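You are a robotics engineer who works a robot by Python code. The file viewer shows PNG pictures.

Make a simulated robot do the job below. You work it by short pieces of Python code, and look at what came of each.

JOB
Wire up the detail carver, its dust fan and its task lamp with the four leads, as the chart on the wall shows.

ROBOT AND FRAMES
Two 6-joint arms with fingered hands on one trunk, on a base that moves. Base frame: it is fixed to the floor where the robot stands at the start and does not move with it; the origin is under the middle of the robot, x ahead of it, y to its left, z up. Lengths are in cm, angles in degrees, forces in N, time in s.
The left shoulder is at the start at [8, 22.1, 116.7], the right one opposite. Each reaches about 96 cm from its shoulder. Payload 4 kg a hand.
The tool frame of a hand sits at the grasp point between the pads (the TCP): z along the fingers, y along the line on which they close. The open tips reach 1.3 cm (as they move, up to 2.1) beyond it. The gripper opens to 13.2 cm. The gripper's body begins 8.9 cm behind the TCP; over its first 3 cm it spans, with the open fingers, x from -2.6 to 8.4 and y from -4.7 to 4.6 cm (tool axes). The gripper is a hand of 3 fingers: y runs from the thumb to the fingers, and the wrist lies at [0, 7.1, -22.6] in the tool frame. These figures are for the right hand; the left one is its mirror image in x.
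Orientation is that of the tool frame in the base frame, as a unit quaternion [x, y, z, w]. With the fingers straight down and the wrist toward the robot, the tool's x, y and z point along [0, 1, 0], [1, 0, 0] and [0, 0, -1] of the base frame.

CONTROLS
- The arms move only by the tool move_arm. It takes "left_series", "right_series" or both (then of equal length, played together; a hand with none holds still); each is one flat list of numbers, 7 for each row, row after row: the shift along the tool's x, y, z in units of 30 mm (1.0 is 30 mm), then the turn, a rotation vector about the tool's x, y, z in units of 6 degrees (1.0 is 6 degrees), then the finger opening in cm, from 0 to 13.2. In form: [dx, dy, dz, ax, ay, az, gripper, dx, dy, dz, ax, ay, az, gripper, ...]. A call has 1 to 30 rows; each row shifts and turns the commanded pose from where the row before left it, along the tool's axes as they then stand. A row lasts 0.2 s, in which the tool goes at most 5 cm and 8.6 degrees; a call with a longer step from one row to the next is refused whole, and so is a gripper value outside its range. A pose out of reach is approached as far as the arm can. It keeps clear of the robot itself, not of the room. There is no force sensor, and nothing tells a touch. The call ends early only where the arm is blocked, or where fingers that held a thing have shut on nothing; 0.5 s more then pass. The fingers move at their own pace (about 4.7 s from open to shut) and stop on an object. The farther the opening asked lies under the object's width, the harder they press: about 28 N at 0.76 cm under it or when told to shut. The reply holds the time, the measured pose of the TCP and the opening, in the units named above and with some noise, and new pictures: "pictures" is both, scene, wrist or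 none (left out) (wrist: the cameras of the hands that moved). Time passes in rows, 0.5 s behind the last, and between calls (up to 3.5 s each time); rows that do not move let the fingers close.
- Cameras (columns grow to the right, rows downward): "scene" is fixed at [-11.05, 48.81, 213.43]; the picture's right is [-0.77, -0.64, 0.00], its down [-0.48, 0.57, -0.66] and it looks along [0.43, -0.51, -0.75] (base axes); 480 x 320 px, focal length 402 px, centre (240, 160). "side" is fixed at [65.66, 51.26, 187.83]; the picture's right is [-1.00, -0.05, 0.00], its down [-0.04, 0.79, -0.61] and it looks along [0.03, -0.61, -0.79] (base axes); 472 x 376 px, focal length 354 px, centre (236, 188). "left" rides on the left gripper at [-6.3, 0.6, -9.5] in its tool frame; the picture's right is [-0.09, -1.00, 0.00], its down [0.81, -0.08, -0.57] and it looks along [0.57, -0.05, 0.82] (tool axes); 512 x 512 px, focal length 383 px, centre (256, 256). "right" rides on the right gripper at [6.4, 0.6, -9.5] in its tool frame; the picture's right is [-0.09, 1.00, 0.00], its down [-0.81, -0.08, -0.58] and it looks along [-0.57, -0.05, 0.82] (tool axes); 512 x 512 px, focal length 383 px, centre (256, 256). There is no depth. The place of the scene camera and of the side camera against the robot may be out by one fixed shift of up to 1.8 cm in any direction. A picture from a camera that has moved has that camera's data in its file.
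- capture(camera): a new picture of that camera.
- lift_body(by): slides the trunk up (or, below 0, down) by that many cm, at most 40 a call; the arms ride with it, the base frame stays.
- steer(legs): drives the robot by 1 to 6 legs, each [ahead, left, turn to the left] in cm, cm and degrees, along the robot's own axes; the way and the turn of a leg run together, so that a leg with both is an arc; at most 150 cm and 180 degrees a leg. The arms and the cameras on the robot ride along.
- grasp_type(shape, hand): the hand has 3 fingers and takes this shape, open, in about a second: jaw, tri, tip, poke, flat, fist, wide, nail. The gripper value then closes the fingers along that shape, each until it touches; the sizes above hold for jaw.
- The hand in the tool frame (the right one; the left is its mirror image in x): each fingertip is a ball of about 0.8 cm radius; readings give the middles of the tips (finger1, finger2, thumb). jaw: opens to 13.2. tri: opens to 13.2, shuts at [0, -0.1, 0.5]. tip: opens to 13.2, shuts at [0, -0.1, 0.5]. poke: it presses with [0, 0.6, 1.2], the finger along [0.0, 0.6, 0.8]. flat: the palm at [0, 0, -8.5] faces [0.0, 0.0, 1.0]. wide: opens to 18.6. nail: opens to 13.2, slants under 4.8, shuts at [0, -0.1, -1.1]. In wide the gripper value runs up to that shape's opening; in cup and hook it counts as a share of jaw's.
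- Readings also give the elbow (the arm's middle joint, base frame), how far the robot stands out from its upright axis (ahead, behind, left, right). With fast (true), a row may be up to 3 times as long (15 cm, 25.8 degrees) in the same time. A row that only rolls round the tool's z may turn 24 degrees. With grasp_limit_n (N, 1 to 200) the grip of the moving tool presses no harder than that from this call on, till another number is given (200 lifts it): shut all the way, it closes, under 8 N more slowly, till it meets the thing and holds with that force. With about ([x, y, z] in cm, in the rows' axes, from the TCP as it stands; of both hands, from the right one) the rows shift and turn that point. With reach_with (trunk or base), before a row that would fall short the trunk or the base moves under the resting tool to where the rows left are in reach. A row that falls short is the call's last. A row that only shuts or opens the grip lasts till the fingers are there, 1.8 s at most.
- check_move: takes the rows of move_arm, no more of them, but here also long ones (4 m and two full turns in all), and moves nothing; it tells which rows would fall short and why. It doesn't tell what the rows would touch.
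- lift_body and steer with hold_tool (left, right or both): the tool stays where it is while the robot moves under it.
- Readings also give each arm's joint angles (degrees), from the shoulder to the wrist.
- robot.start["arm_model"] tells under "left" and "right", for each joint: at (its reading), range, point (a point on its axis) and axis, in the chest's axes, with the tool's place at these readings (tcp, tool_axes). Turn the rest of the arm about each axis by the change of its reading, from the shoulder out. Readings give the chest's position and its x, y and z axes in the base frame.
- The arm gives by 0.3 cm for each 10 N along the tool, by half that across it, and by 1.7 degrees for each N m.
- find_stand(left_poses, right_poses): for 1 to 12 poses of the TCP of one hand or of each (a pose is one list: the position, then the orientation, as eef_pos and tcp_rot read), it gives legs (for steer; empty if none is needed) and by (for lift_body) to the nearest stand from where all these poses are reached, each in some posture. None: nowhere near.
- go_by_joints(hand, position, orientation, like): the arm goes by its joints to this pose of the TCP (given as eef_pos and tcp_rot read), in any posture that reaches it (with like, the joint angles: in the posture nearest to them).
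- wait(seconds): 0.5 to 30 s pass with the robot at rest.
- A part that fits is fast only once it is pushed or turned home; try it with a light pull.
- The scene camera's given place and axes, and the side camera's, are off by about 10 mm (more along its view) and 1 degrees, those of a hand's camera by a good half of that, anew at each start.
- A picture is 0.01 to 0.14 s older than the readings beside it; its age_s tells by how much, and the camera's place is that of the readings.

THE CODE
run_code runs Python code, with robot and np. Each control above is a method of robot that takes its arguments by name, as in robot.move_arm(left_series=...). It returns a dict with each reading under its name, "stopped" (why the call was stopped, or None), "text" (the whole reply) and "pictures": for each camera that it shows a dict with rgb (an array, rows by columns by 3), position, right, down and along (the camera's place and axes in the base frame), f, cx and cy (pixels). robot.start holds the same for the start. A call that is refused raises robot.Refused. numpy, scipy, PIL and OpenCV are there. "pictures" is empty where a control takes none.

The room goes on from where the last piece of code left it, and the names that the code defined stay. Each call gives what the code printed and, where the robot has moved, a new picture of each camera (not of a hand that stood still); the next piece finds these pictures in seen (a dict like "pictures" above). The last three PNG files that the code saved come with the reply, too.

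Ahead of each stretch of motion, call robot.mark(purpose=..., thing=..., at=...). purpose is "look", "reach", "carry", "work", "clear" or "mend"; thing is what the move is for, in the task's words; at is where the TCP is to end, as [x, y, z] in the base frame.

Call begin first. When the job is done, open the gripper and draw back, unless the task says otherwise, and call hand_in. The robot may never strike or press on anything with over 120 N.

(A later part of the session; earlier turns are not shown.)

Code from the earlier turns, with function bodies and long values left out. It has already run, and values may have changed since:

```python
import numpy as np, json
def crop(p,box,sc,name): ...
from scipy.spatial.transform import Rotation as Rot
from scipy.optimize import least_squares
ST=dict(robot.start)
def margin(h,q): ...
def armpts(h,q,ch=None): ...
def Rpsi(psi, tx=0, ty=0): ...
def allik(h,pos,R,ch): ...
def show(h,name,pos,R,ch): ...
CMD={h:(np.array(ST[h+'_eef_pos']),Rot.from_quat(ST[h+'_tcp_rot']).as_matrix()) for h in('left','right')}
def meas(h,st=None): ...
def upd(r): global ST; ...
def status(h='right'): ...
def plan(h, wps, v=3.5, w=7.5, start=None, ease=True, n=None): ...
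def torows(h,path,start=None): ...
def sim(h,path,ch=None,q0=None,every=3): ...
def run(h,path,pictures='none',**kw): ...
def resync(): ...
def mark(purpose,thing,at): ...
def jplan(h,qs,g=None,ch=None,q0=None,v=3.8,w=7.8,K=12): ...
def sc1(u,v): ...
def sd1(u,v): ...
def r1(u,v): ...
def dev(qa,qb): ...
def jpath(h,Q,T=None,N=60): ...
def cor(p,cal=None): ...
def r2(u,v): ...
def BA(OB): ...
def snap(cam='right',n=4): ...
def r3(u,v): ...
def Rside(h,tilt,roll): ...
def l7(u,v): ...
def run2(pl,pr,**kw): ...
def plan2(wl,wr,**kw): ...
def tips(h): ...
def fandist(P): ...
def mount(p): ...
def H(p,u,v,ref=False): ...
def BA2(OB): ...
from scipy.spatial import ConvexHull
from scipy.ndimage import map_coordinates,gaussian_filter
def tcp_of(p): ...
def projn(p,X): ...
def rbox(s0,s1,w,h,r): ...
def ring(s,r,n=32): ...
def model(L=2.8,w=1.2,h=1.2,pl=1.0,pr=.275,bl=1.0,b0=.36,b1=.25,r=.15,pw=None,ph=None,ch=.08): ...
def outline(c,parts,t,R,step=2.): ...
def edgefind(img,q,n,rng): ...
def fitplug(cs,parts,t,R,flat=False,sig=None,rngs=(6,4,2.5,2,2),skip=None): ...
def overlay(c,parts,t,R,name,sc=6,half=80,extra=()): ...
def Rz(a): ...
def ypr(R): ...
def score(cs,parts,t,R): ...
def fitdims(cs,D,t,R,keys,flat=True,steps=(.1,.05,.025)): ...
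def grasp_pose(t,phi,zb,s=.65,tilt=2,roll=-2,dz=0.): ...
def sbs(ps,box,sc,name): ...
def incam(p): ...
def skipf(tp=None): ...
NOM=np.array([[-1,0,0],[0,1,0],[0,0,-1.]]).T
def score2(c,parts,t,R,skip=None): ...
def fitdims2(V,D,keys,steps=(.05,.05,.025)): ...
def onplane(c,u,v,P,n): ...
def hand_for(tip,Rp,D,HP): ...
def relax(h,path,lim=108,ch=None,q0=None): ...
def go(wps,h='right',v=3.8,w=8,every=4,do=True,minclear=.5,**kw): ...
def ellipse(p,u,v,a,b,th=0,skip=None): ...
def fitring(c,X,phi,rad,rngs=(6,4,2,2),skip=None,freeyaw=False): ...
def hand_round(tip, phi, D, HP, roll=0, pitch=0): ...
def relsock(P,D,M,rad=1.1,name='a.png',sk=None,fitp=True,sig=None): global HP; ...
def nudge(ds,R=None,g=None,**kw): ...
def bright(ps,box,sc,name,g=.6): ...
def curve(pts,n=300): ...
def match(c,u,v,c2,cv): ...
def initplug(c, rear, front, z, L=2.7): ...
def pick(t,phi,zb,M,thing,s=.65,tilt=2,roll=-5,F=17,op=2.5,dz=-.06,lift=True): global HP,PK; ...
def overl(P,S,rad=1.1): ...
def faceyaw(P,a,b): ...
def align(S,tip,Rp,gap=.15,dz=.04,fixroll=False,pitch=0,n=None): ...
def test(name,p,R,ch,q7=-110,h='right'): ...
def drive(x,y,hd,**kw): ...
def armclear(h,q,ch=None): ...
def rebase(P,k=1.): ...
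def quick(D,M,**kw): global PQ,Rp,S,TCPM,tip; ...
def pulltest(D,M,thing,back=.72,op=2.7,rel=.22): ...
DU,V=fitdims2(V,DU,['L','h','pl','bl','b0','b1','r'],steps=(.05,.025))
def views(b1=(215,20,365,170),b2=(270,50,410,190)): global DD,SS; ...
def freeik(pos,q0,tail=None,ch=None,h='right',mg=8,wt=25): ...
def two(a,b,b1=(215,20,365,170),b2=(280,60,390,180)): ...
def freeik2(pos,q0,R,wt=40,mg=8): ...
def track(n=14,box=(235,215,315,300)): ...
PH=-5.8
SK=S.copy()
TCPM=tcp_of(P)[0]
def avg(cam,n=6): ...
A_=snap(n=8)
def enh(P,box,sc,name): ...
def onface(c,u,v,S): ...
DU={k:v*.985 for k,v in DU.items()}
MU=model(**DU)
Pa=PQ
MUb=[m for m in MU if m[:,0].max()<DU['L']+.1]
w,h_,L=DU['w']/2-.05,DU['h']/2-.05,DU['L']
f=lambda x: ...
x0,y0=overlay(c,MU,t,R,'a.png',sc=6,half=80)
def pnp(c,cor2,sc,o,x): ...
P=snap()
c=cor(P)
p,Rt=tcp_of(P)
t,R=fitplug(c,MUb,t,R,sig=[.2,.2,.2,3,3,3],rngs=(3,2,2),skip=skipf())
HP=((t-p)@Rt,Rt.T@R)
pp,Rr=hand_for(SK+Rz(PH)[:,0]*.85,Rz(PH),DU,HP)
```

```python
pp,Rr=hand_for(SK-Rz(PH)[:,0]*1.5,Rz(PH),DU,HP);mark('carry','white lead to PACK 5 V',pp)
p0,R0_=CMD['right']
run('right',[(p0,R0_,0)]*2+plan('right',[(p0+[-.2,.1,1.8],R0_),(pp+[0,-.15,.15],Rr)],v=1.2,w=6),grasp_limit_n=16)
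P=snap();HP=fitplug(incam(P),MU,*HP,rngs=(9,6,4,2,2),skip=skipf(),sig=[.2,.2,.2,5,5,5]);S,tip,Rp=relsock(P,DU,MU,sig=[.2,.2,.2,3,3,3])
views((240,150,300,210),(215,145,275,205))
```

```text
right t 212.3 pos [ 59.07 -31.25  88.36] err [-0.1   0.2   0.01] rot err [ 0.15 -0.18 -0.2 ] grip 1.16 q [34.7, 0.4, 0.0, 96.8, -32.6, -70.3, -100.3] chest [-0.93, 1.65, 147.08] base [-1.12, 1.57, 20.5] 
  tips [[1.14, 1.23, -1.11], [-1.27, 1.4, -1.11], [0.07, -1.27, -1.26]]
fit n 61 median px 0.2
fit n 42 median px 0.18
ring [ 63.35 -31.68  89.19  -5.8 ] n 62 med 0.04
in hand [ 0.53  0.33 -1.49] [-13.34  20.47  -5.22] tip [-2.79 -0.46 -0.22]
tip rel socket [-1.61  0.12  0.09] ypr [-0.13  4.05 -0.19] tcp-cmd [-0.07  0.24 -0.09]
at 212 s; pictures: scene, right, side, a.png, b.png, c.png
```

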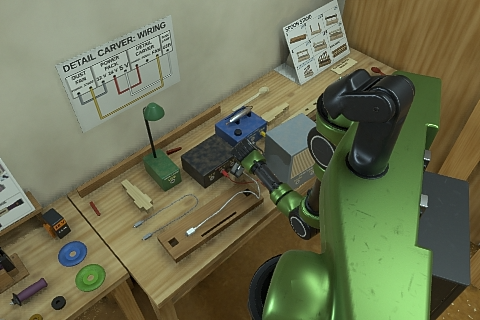

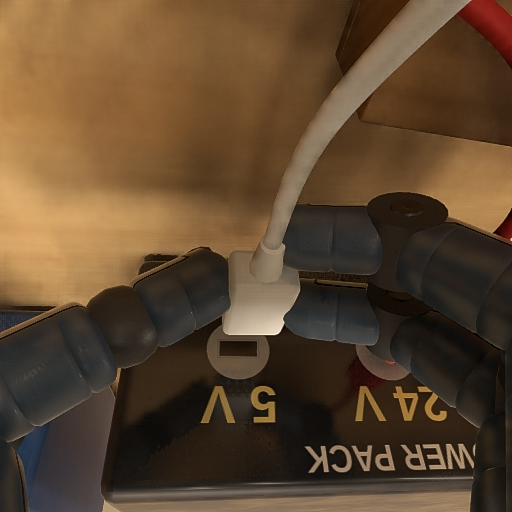

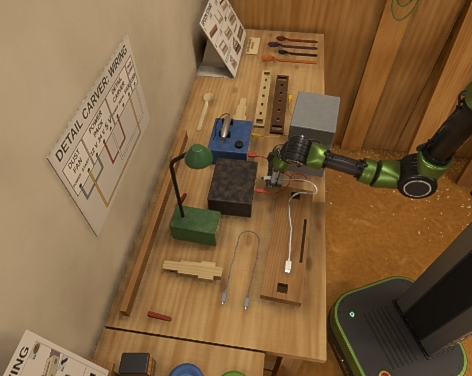

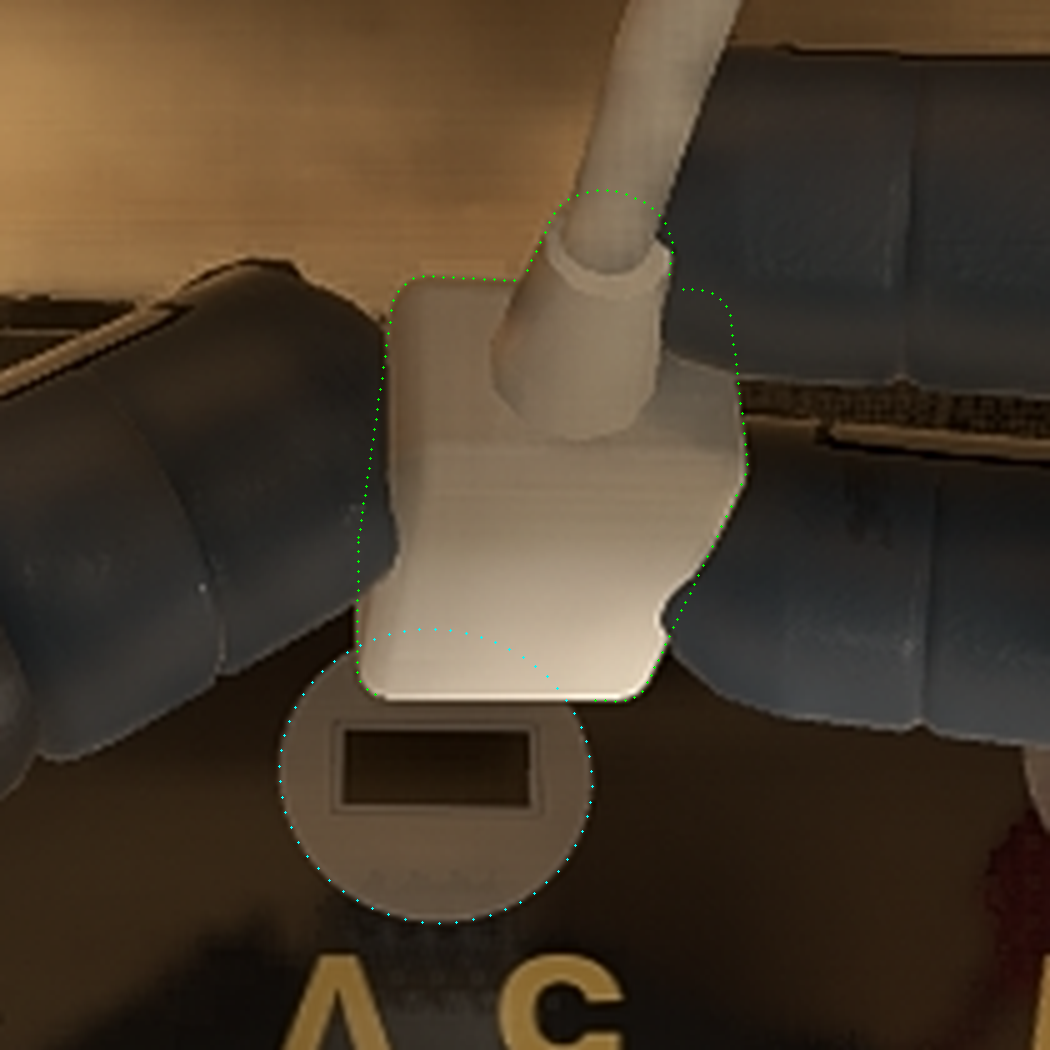

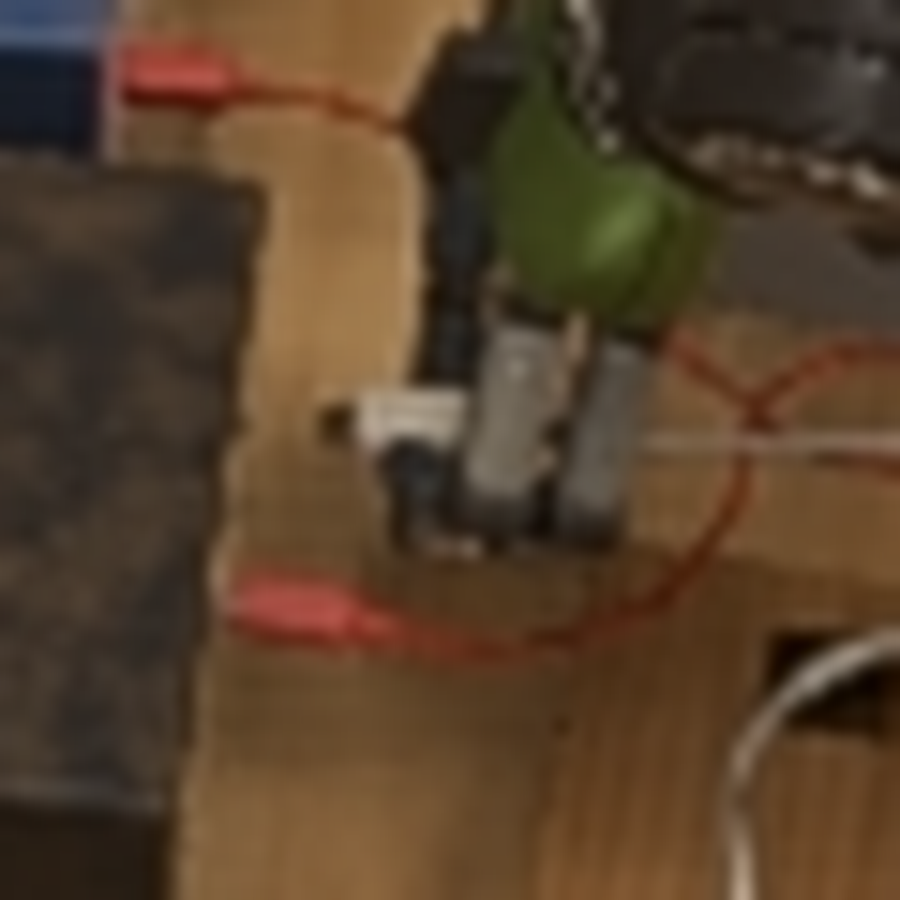

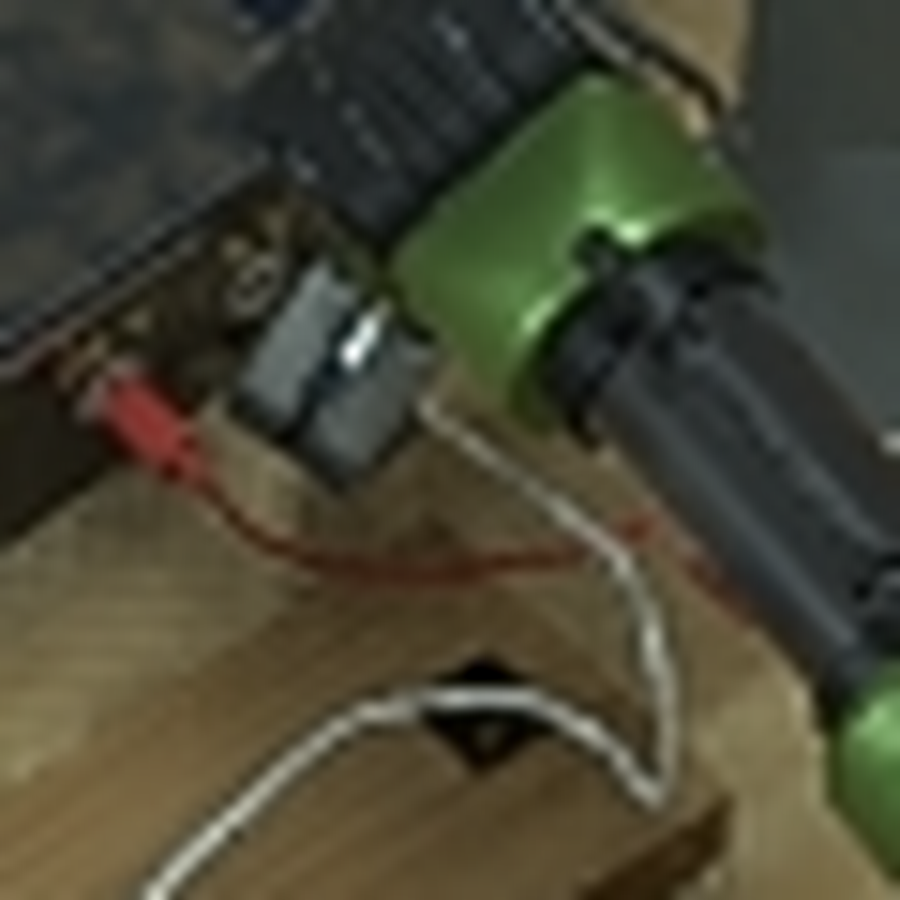

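```python
print(len(V),[ (v[1],ypr(v[2]),v[3:]) for v in V])
CB=c;PCUR=snap(n=8)
```

```text
2 [(array([ 44.28, -95.65,  84.91]), array([-86.43,   0.  ,  -0.  ]), (True, None)), (array([ 37.33, -98.23,  85.51]), array([-81.26,   0.  ,   0.  ]), (True, None))]
at 212 s; pictures: none, as the robot has not moved
```

```python
def world(P,HP): p,Rt=tcp_of(P);return p+Rt@HP[0],Rt@HP[1]
H0=(np.array([1.2,-.03,-1.]),NOM@Rot.from_euler('ZYX',[-.4,3.7,-4.4],degrees=True).as_matrix())
VW=[[cor(A_),*world(A_,H0),3],[cor(Pa),*world(Pa,H0),3],[cor(PQ),*world(PQ,H0),2],[CB,t,R,2],[cor(PCUR),*world(PCUR,HP),2],[V[0][0],V[0][1],V[0][2],3],[V[1][0],V[1][1],V[1][2],3]]
def edges2(c,M,t,R,rng,npart=3,thr=7):
    img=gaussian_filter(c['rgb'].astype(float),(.5,.5,0));E=[]
    O=[o for o in outline(c,M,t,R,1.5) if o[3]<npart and o[3]!=1]+[(X,q,n,1) for X,q,n,i in outline(c,M[1:2],t,R,1.5) if not(X[0]<-.9 and abs(X[1])<.22)]
    for X,q,n,i in O:
        u=(q-2.5*n).astype(int);px=img[u[1],u[0]]
        if i==0 and (px[0]<px[2]*1.12 or px[0]<62): continue
        d,g=edgefind(img,q,n,rng)
        if g>thr: E.append((X,q+d*n,n,i))
    return [np.array(a) for a in zip(*E)]
def sdist(c,M,t,R,Q,N,I):
    out=np.zeros(len(Q))
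    for i in set(I):
        U=projn(c,t+M[i]@R.T);eq=ConvexHull(U).equations;out[I==i]=(Q[I==i]@eq[:,:2].T+eq[:,2]).max(1)
    return out
keys=['L','h','pl','pw','bl','b0','b1','r'];D=dict(DU)
for rng in(3,2,1.5,1.5):
    M=model(**D);Es=[edges2(c_,M,t_,R_,rng,k) for c_,t_,R_,k in VW]
    def unpack(x):
        E=dict(D);E.update({k:D[k]+x[i] for i,k in enumerate(keys)});y=x[len(keys):].reshape(-1,6)
        return E,[(v[1]+a[:3],Rot.from_rotvec(np.radians(a[3:])*10).as_matrix()@v[2]) for v,a in zip(VW,y)]
    def f(x):
        E,ps=unpack(x);M=model(**E)
        return np.concatenate([sdist(v[0],M,*p_,*e[1:])/.4 for v,p_,e in zip(VW,ps,Es)]+[np.tile(ypr(ps[i][1])[1:],20) for i in(5,6)])
    s=least_squares(f,np.zeros(len(keys)+6*len(VW)),loss='cauchy',diff_step=None,max_nfev=15);D,ps=unpack(s.x)
    for v,p_ in zip(VW,ps): v[1],v[2]=p_
    print({k:round(float(v),3) for k,v in D.items()},np.median(np.abs(s.fun))*.4)
M=model(**D)
for v in VW: print(v[1],ypr(v[2]),'tip',v[1]+v[2]@[D['L']+D['pl'],0,0])
overlay(VW[4][0],M,*VW[4][1:3],'a.png',sc=7,half=70);overlay(VW[3][0],M,*VW[3][1:3],'b.png',sc=7,half=70);overlay(VW[0][0],M,*VW[0][1:3],'c.png',sc=5,half=100)
```

```text
{'L': 2.836, 'w': 1.714, 'h': 1.219, 'pl': 0.787, 'pw': 1.214, 'ph': 0.443, 'bl': 1.011, 'b0': 0.394, 'b1': 0.273, 'r': 0.219} 0.1232754650506962
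{'L': 2.833, 'w': 1.714, 'h': 1.218, 'pl': 0.789, 'pw': 1.211, 'ph': 0.443, 'bl': 1.009, 'b0': 0.394, 'b1': 0.273, 'r': 0.22} 0.12370417555342783
{'L': 2.835, 'w': 1.714, 'h': 1.214, 'pl': 0.788, 'pw': 1.212, 'ph': 0.443, 'bl': 1.009, 'b0': 0.394, 'b1': 0.273, 'r': 0.219} 0.12337361941229119
{'L': 2.835, 'w': 1.714, 'h': 1.215, 'pl': 0.788, 'pw': 1.212, 'ph': 0.443, 'bl': 1.009, 'b0': 0.394, 'b1': 0.273, 'r': 0.22} 0.12480260086510953
[ 59.81 -31.2   89.51] [-5.95 -0.86 -1.06] tip [ 63.41 -31.57  89.56]
[ 59.84 -31.27  89.16] [-5.89 -1.4  -1.47] tip [ 63.45 -31.65  89.25]
[ 60.08 -31.44  89.3 ] [-5.73  0.61 -0.97] tip [ 63.68 -31.8   89.26]
[ 59.07 -32.65  86.44] [-16.86  14.52   0.43] tip [ 62.43 -33.67  85.53]
[ 58.08 -31.03  89.59] [-5.68  4.74 -1.23] tip [ 61.67 -31.39  89.3 ]
[ 44.11 -95.37  85.36] [-86.55  -0.08   0.01] tip [ 44.33 -98.98  85.37]
[ 37.32 -98.12  85.72] [-81.31   0.05   0.05] tip [  37.86 -101.7    85.71]
at 212 s; pictures: a.png, b.png, c.png
```

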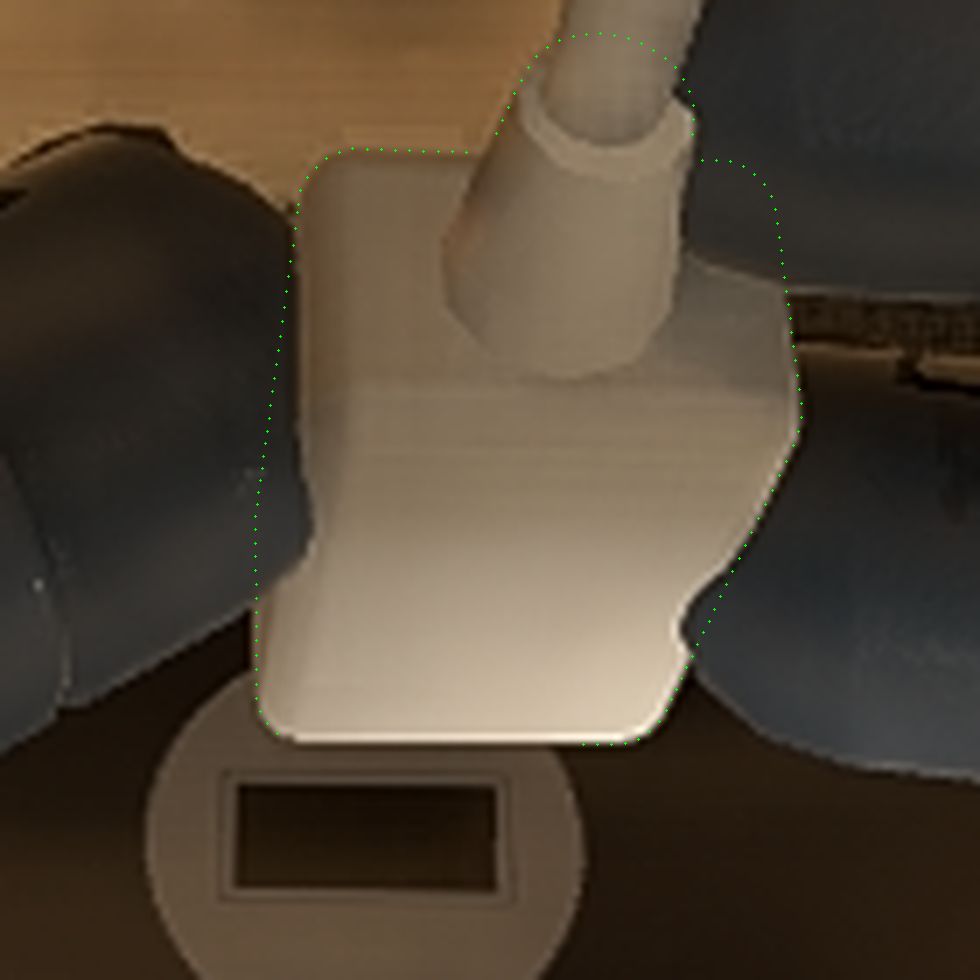

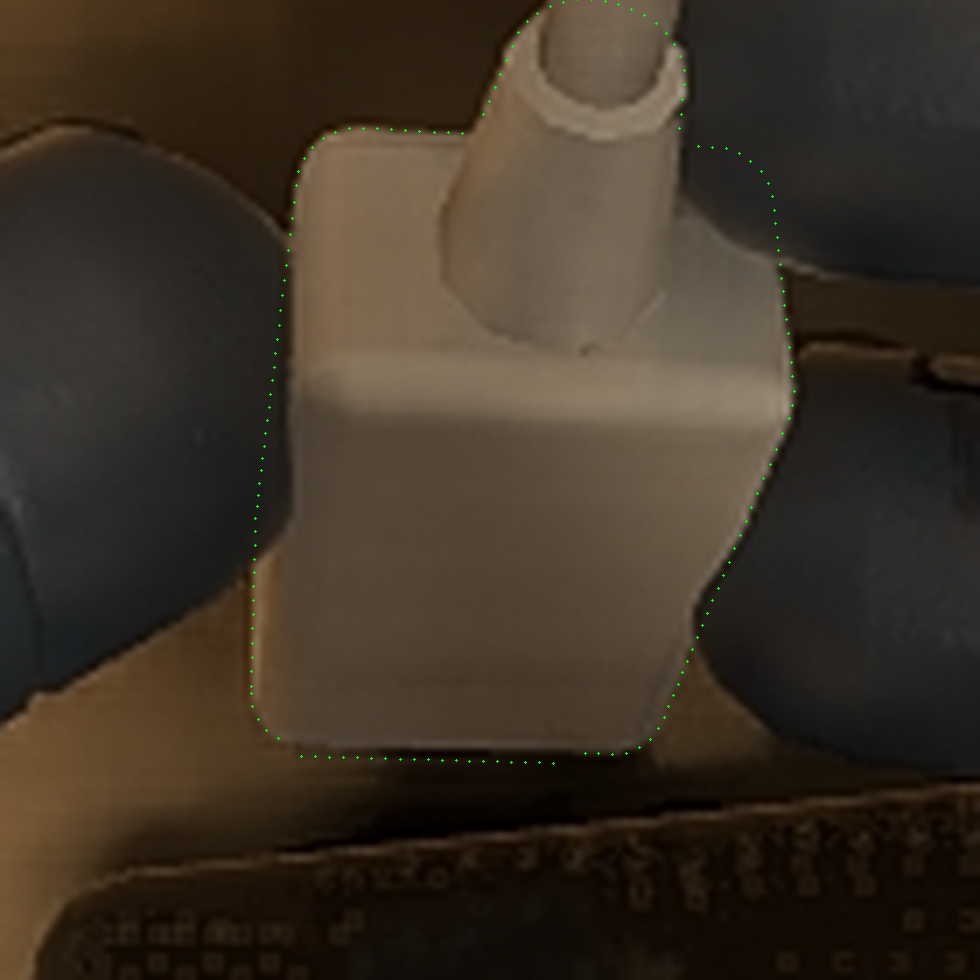

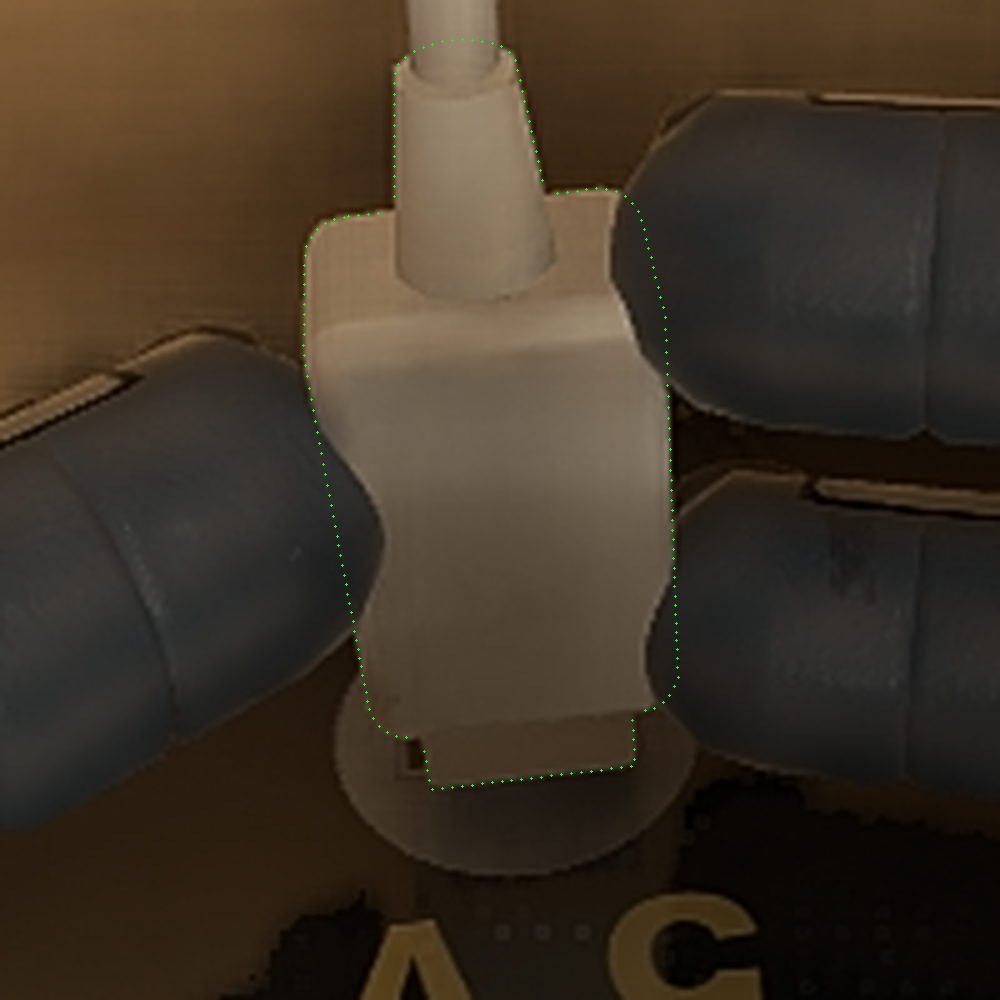

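```python
DU={k:float(v)*.994 for k,v in D.items()};DU['ph']=.45;MU=model(**DU);MUb=MU[:2]
def fit2(c,M,t,R,npart=2,rngs=(4,2.5,1.5,1.5)):
    for rng in rngs:
        e=edges2(c,M,t,R,rng,npart)
        g=lambda x:(t+x[:3],Rot.from_rotvec(x[3:]*.2).as_matrix()@R)
        s=least_squares(lambda x:np.r_[sdist(c,M,*g(x),*e[1:])/.4,x*3],np.zeros(6),loss='cauchy',max_nfev=20);t,R=g(s.x)
    print('fit2 n',len(e[0]),'med',round(np.median(np.abs(s.fun))*.4,2));return t,R
def q2(D,M,npart=2,P=None,**kw):
    global S,tip,Rp,PQ,TCPM,HP
    PQ=P or snap(n=6);HP=fit2(incam(PQ),M,*HP,npart=npart);S,tip,Rp=relsock(PQ,D,M,fitp=False,**kw);TCPM=tcp_of(PQ)[0];return (tip-S)@Rz(PH)
q2(DU,MU,P=PCUR);q2(DU,MU)
align(S,tip,Rp,gap=.2,dz=-.02,fixroll=True)
q2(DU,MU);print(armclear('right',np.array(ST['right_joint angles'])))
```

```text
fit2 n 168 med 0.17
ring [ 63.35 -31.68  89.19  -5.8 ] n 63 med 0.04
in hand [ 0.62  0.33 -1.61] [-13.14  21.18  -6.22] tip [-2.65 -0.43 -0.31]
tip rel socket [-1.77  0.12  0.14] ypr [ 0.13  4.74 -1.24] tcp-cmd [-0.07  0.24 -0.09]
fit2 n 168 med 0.17
ring [ 63.35 -31.68  89.19  -5.8 ] n 63 med 0.04
in hand [ 0.62  0.33 -1.61] [-13.13  21.2   -6.2 ] tip [-2.65 -0.43 -0.31]
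tip rel socket [-1.77  0.12  0.14] ypr [ 0.14  4.75 -1.22] tcp-cmd [-0.07  0.24 -0.09]
right t 213.5 pos [ 60.69 -31.63  87.88] err [-0.14  0.08 -0.11] rot err [-0.01  0.27  0.12] grip 1.16 q [35.4, 0.6, 0.0, 94.8, -31.9, -64.9, -97.5] chest [-0.94, 1.65, 147.08] base [-1.12, 1.57, 20.5] 
  tips [[1.14, 1.23, -1.11], [-1.27, 1.4, -1.11], [0.07, -1.27, -1.26]]
fit2 n 173 med 0.2
ring [ 63.27 -31.71  89.23  -5.8 ] n 49 med 0.07
in hand [ 0.63  0.33 -1.62] [-12.82  21.6   -4.96] tip [-2.63 -0.41 -0.3 ]
tip rel socket [-0.13  0.   -0.11] ypr [0.64 0.66 1.  ] tcp-cmd [-0.07  0.17 -0.11]
2.5809548261617774
at 214 s; pictures: scene, right, side, a.png
```

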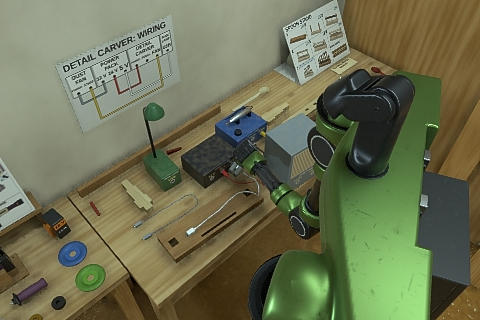

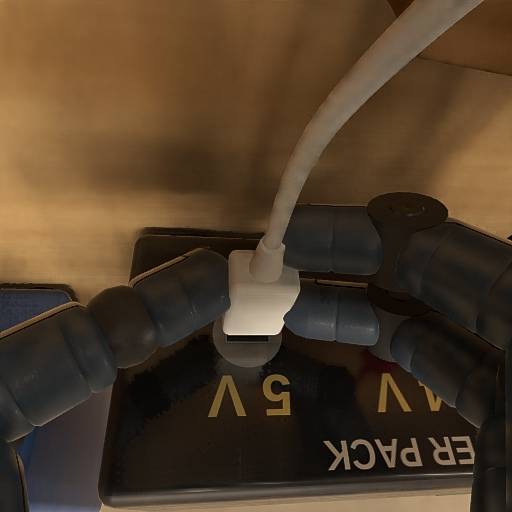

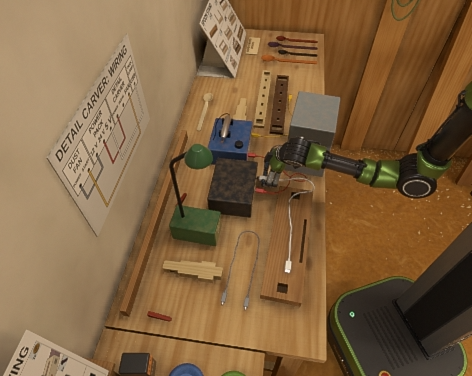

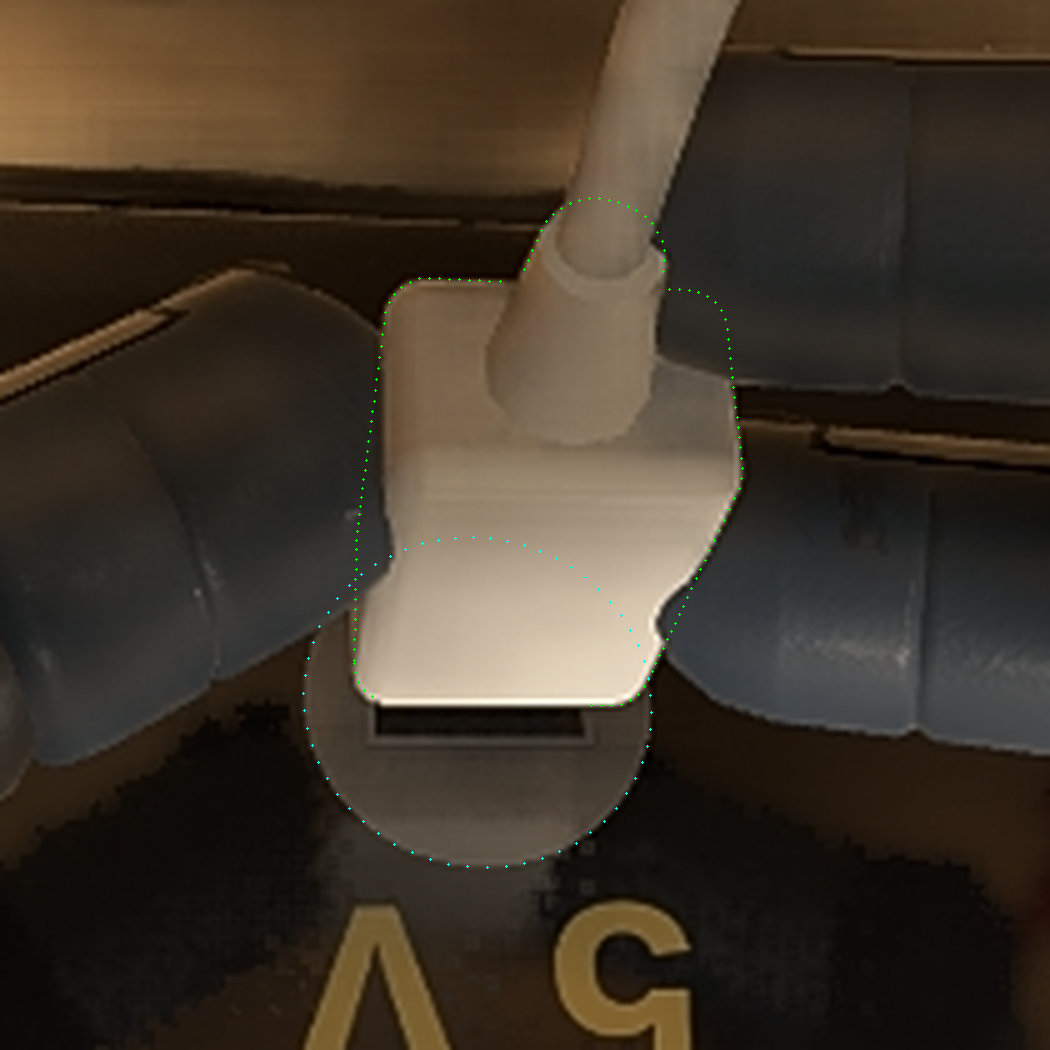

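```python
mark('work','white plug into PACK 5 V',CMD['right'][0]+Rz(PH)[:,0]*1.0)
nudge([(.05,0,.08),(.35,0,.08),(.7,0,.08)]);print(q2(DU,MU))
```

```text
right t 214.4 pos [ 61.12 -31.54  88.02] err [-0.4   0.24 -0.05] rot err [-0.02  0.4   0.11] grip 1.16 q [35.3, 1.3, 0.0, 94.1, -32.0, -65.0, -97.5] chest [-0.89, 1.64, 147.23] base [-1.12, 1.57, 20.5] 
  tips [[1.14, 1.23, -1.11], [-1.27, 1.4, -1.11], [0.07, -1.27, -1.26]]
fit2 n 171 med 0.2
ring [ 63.32 -31.68  89.32  -5.8 ] n 44 med 0.07
in hand [ 0.66  0.35 -1.65] [-13.08  21.53  -5.86] tip [-2.6  -0.41 -0.33]
tip rel socket [ 0.23 -0.01 -0.04] ypr [0.44 0.74 0.11] tcp-cmd [-0.33  0.2  -0.04]
[ 0.23 -0.01 -0.04]
at 214 s; pictures: scene, right, side, a.png
```

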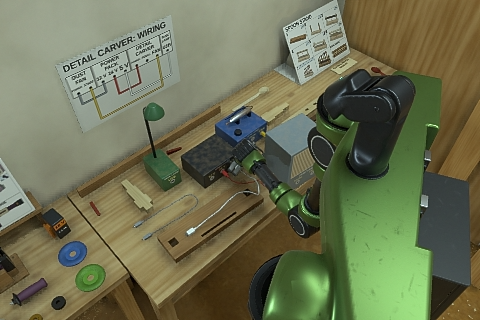

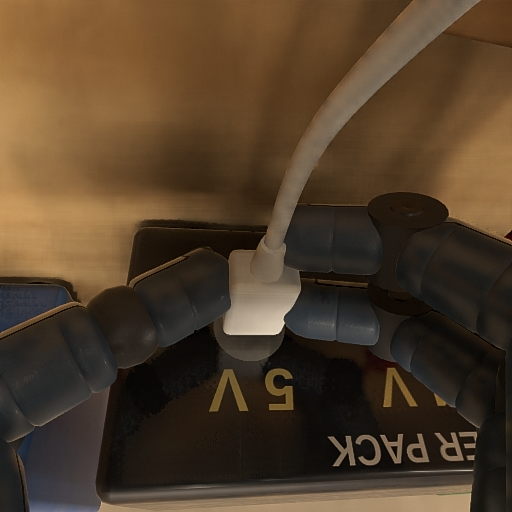

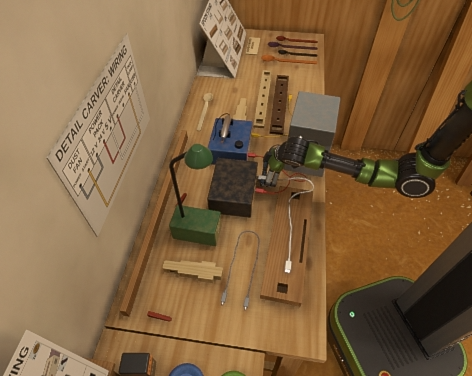

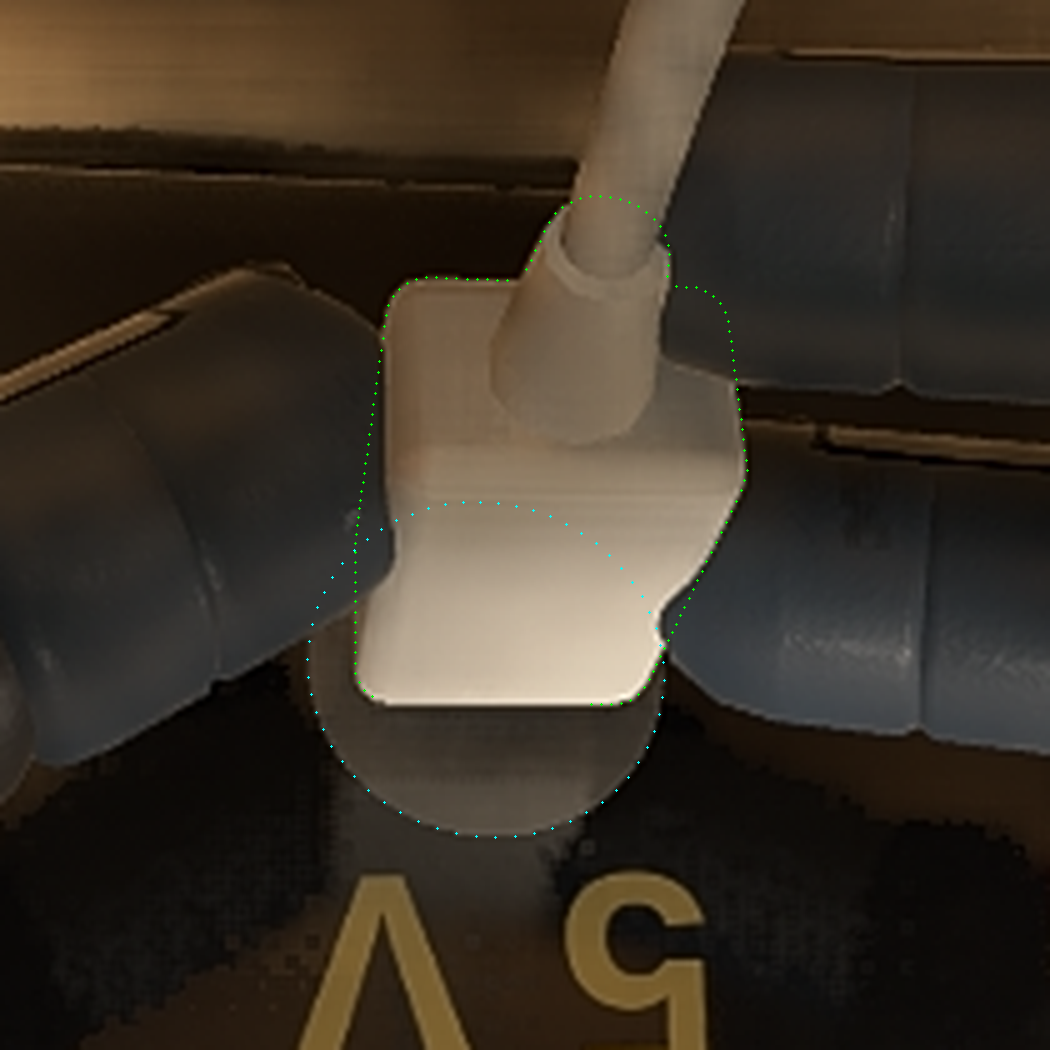

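```python
nudge([(.25,0,0),(.5,0,0),(.72,0,0)]);print(q2(DU,MU));views((240,150,300,210),(215,145,275,205))
```

```text
right t 215.3 pos [ 61.45 -31.64  88.03] err [-0.79  0.21 -0.04] rot err [-0.05  0.51  0.23] grip 1.19 q [35.2, 2.0, 0.0, 93.1, -32.1, -64.9, -97.3] chest [-1.04, 1.75, 147.12] base [-1.13, 1.57, 20.5] 
  tips [[1.23, 1.33, -1.16], [-1.27, 1.4, -1.11], [-0.03, -1.16, -1.43]]
fit2 n 170 med 0.17
ring [ 63.28 -31.79  89.28  -5.8 ] n 40 med 0.07
in hand [ 0.7   0.39 -1.69] [-13.67  21.17  -6.6 ] tip [-2.56 -0.4  -0.39]
tip rel socket [ 0.48  0.   -0.04] ypr [-0.22  0.44 -0.53] tcp-cmd [-0.76  0.09 -0.11]
[ 0.48  0.   -0.04]
at 215 s; pictures: scene, right, side, a.png, b.png, c.png
```

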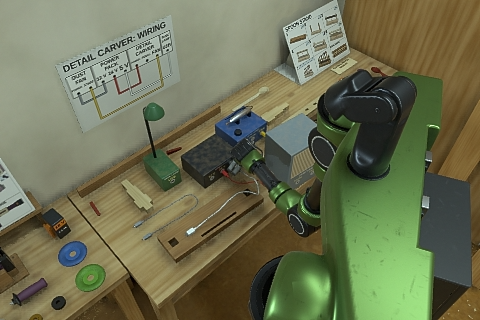

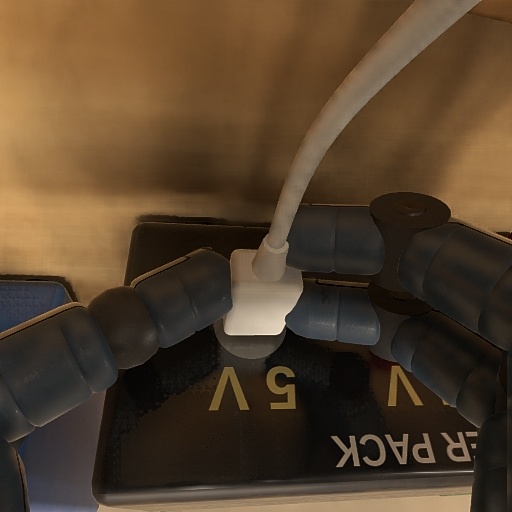

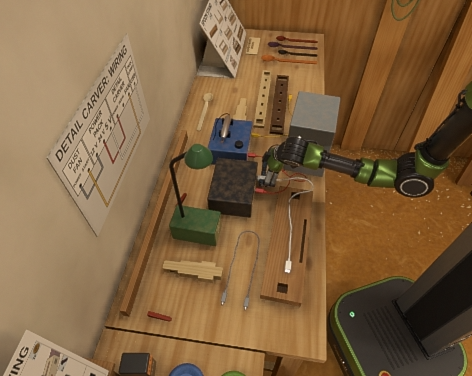

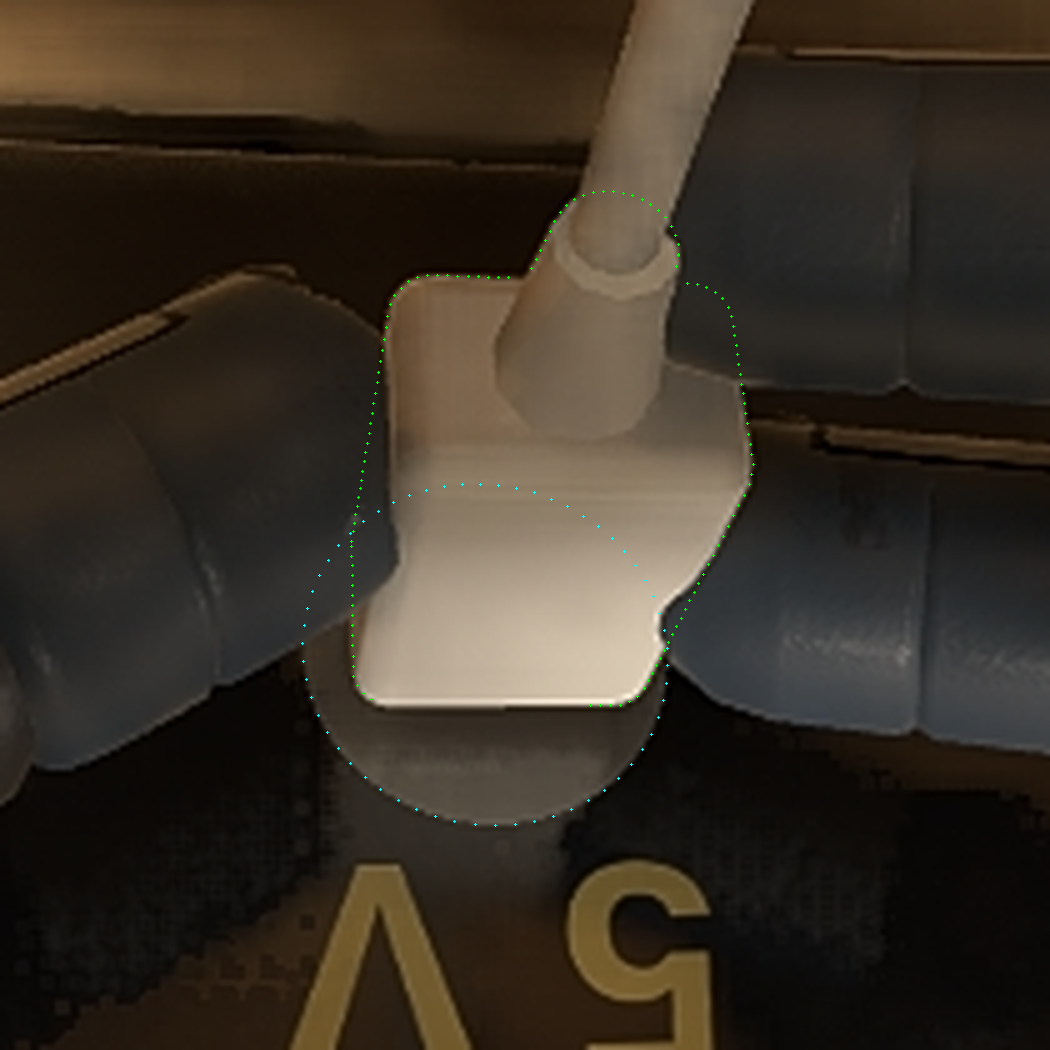

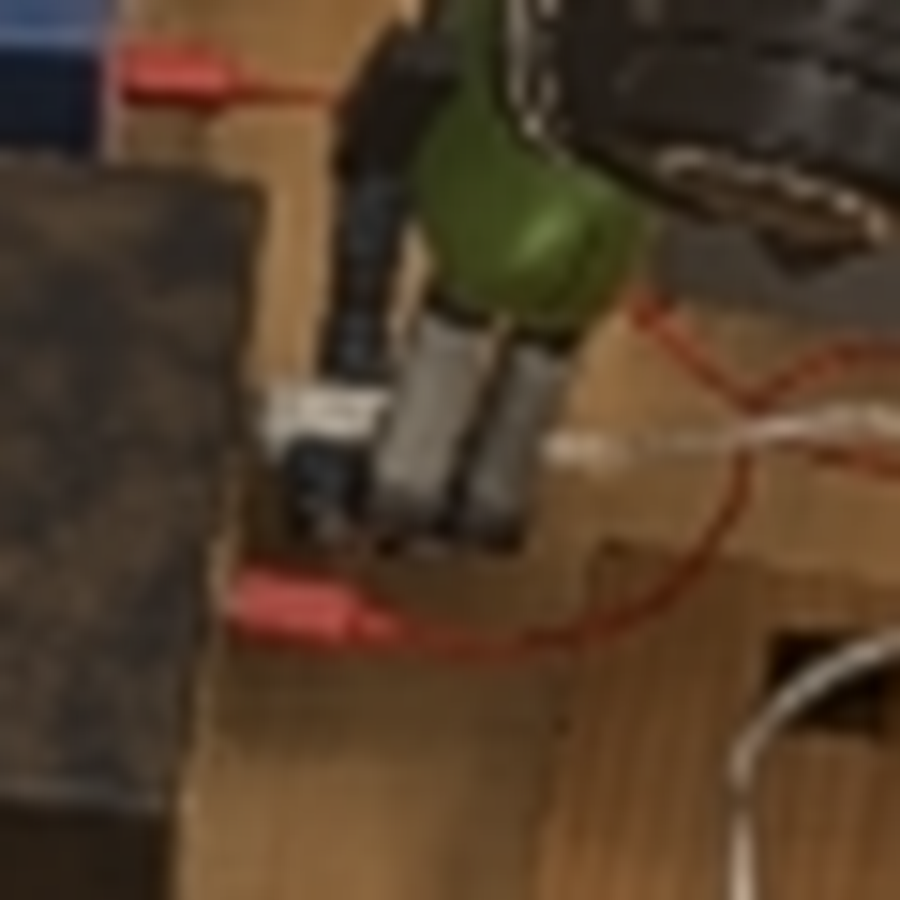

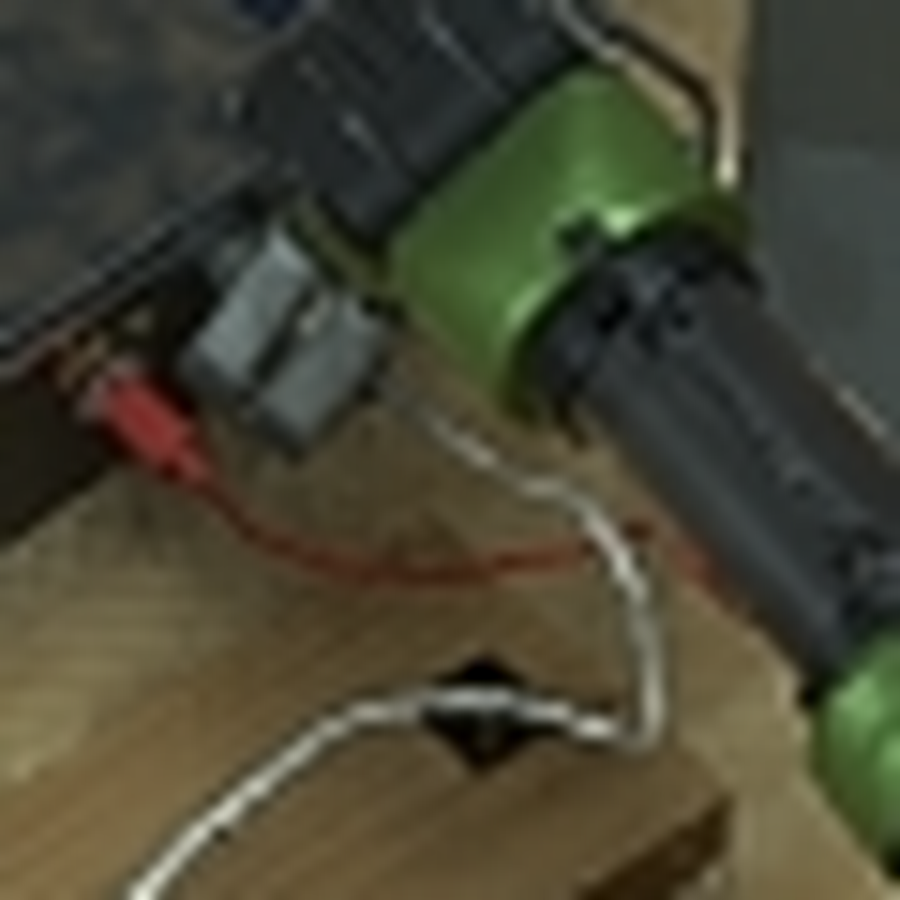

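```python
Pa=PQ;nudge([(.2,0,0),(.4,0,0)],grasp_limit_n=20);print(q2(DU,MU));views((240,150,300,210),(215,145,275,205))
```

```text
right t 215.9 pos [ 61.87 -31.83  87.98] err [-0.77  0.06 -0.09] rot err [-0.04  0.4   0.22] grip 1.19 q [35.1, 2.6, 0.0, 92.3, -32.2, -64.8, -97.1] chest [-1.04, 1.73, 147.12] base [-1.12, 1.57, 20.5] 
  tips [[1.23, 1.33, -1.16], [-1.23, 1.5, -1.23], [-0.03, -1.16, -1.43]]
fit2 n 172 med 0.15
ring [ 63.21 -31.77  89.33  -5.8 ] n 36 med 0.06
in hand [ 0.69  0.41 -1.7 ] [-13.47  20.7   -7.13] tip [-2.58 -0.38 -0.43]
tip rel socket [ 0.88  0.01 -0.04] ypr [-0.05 -0.07 -0.96] tcp-cmd [-0.84  0.1  -0.12]
[ 0.88  0.01 -0.04]
at 216 s; pictures: scene, right, side, a.png, b.png, c.png
```

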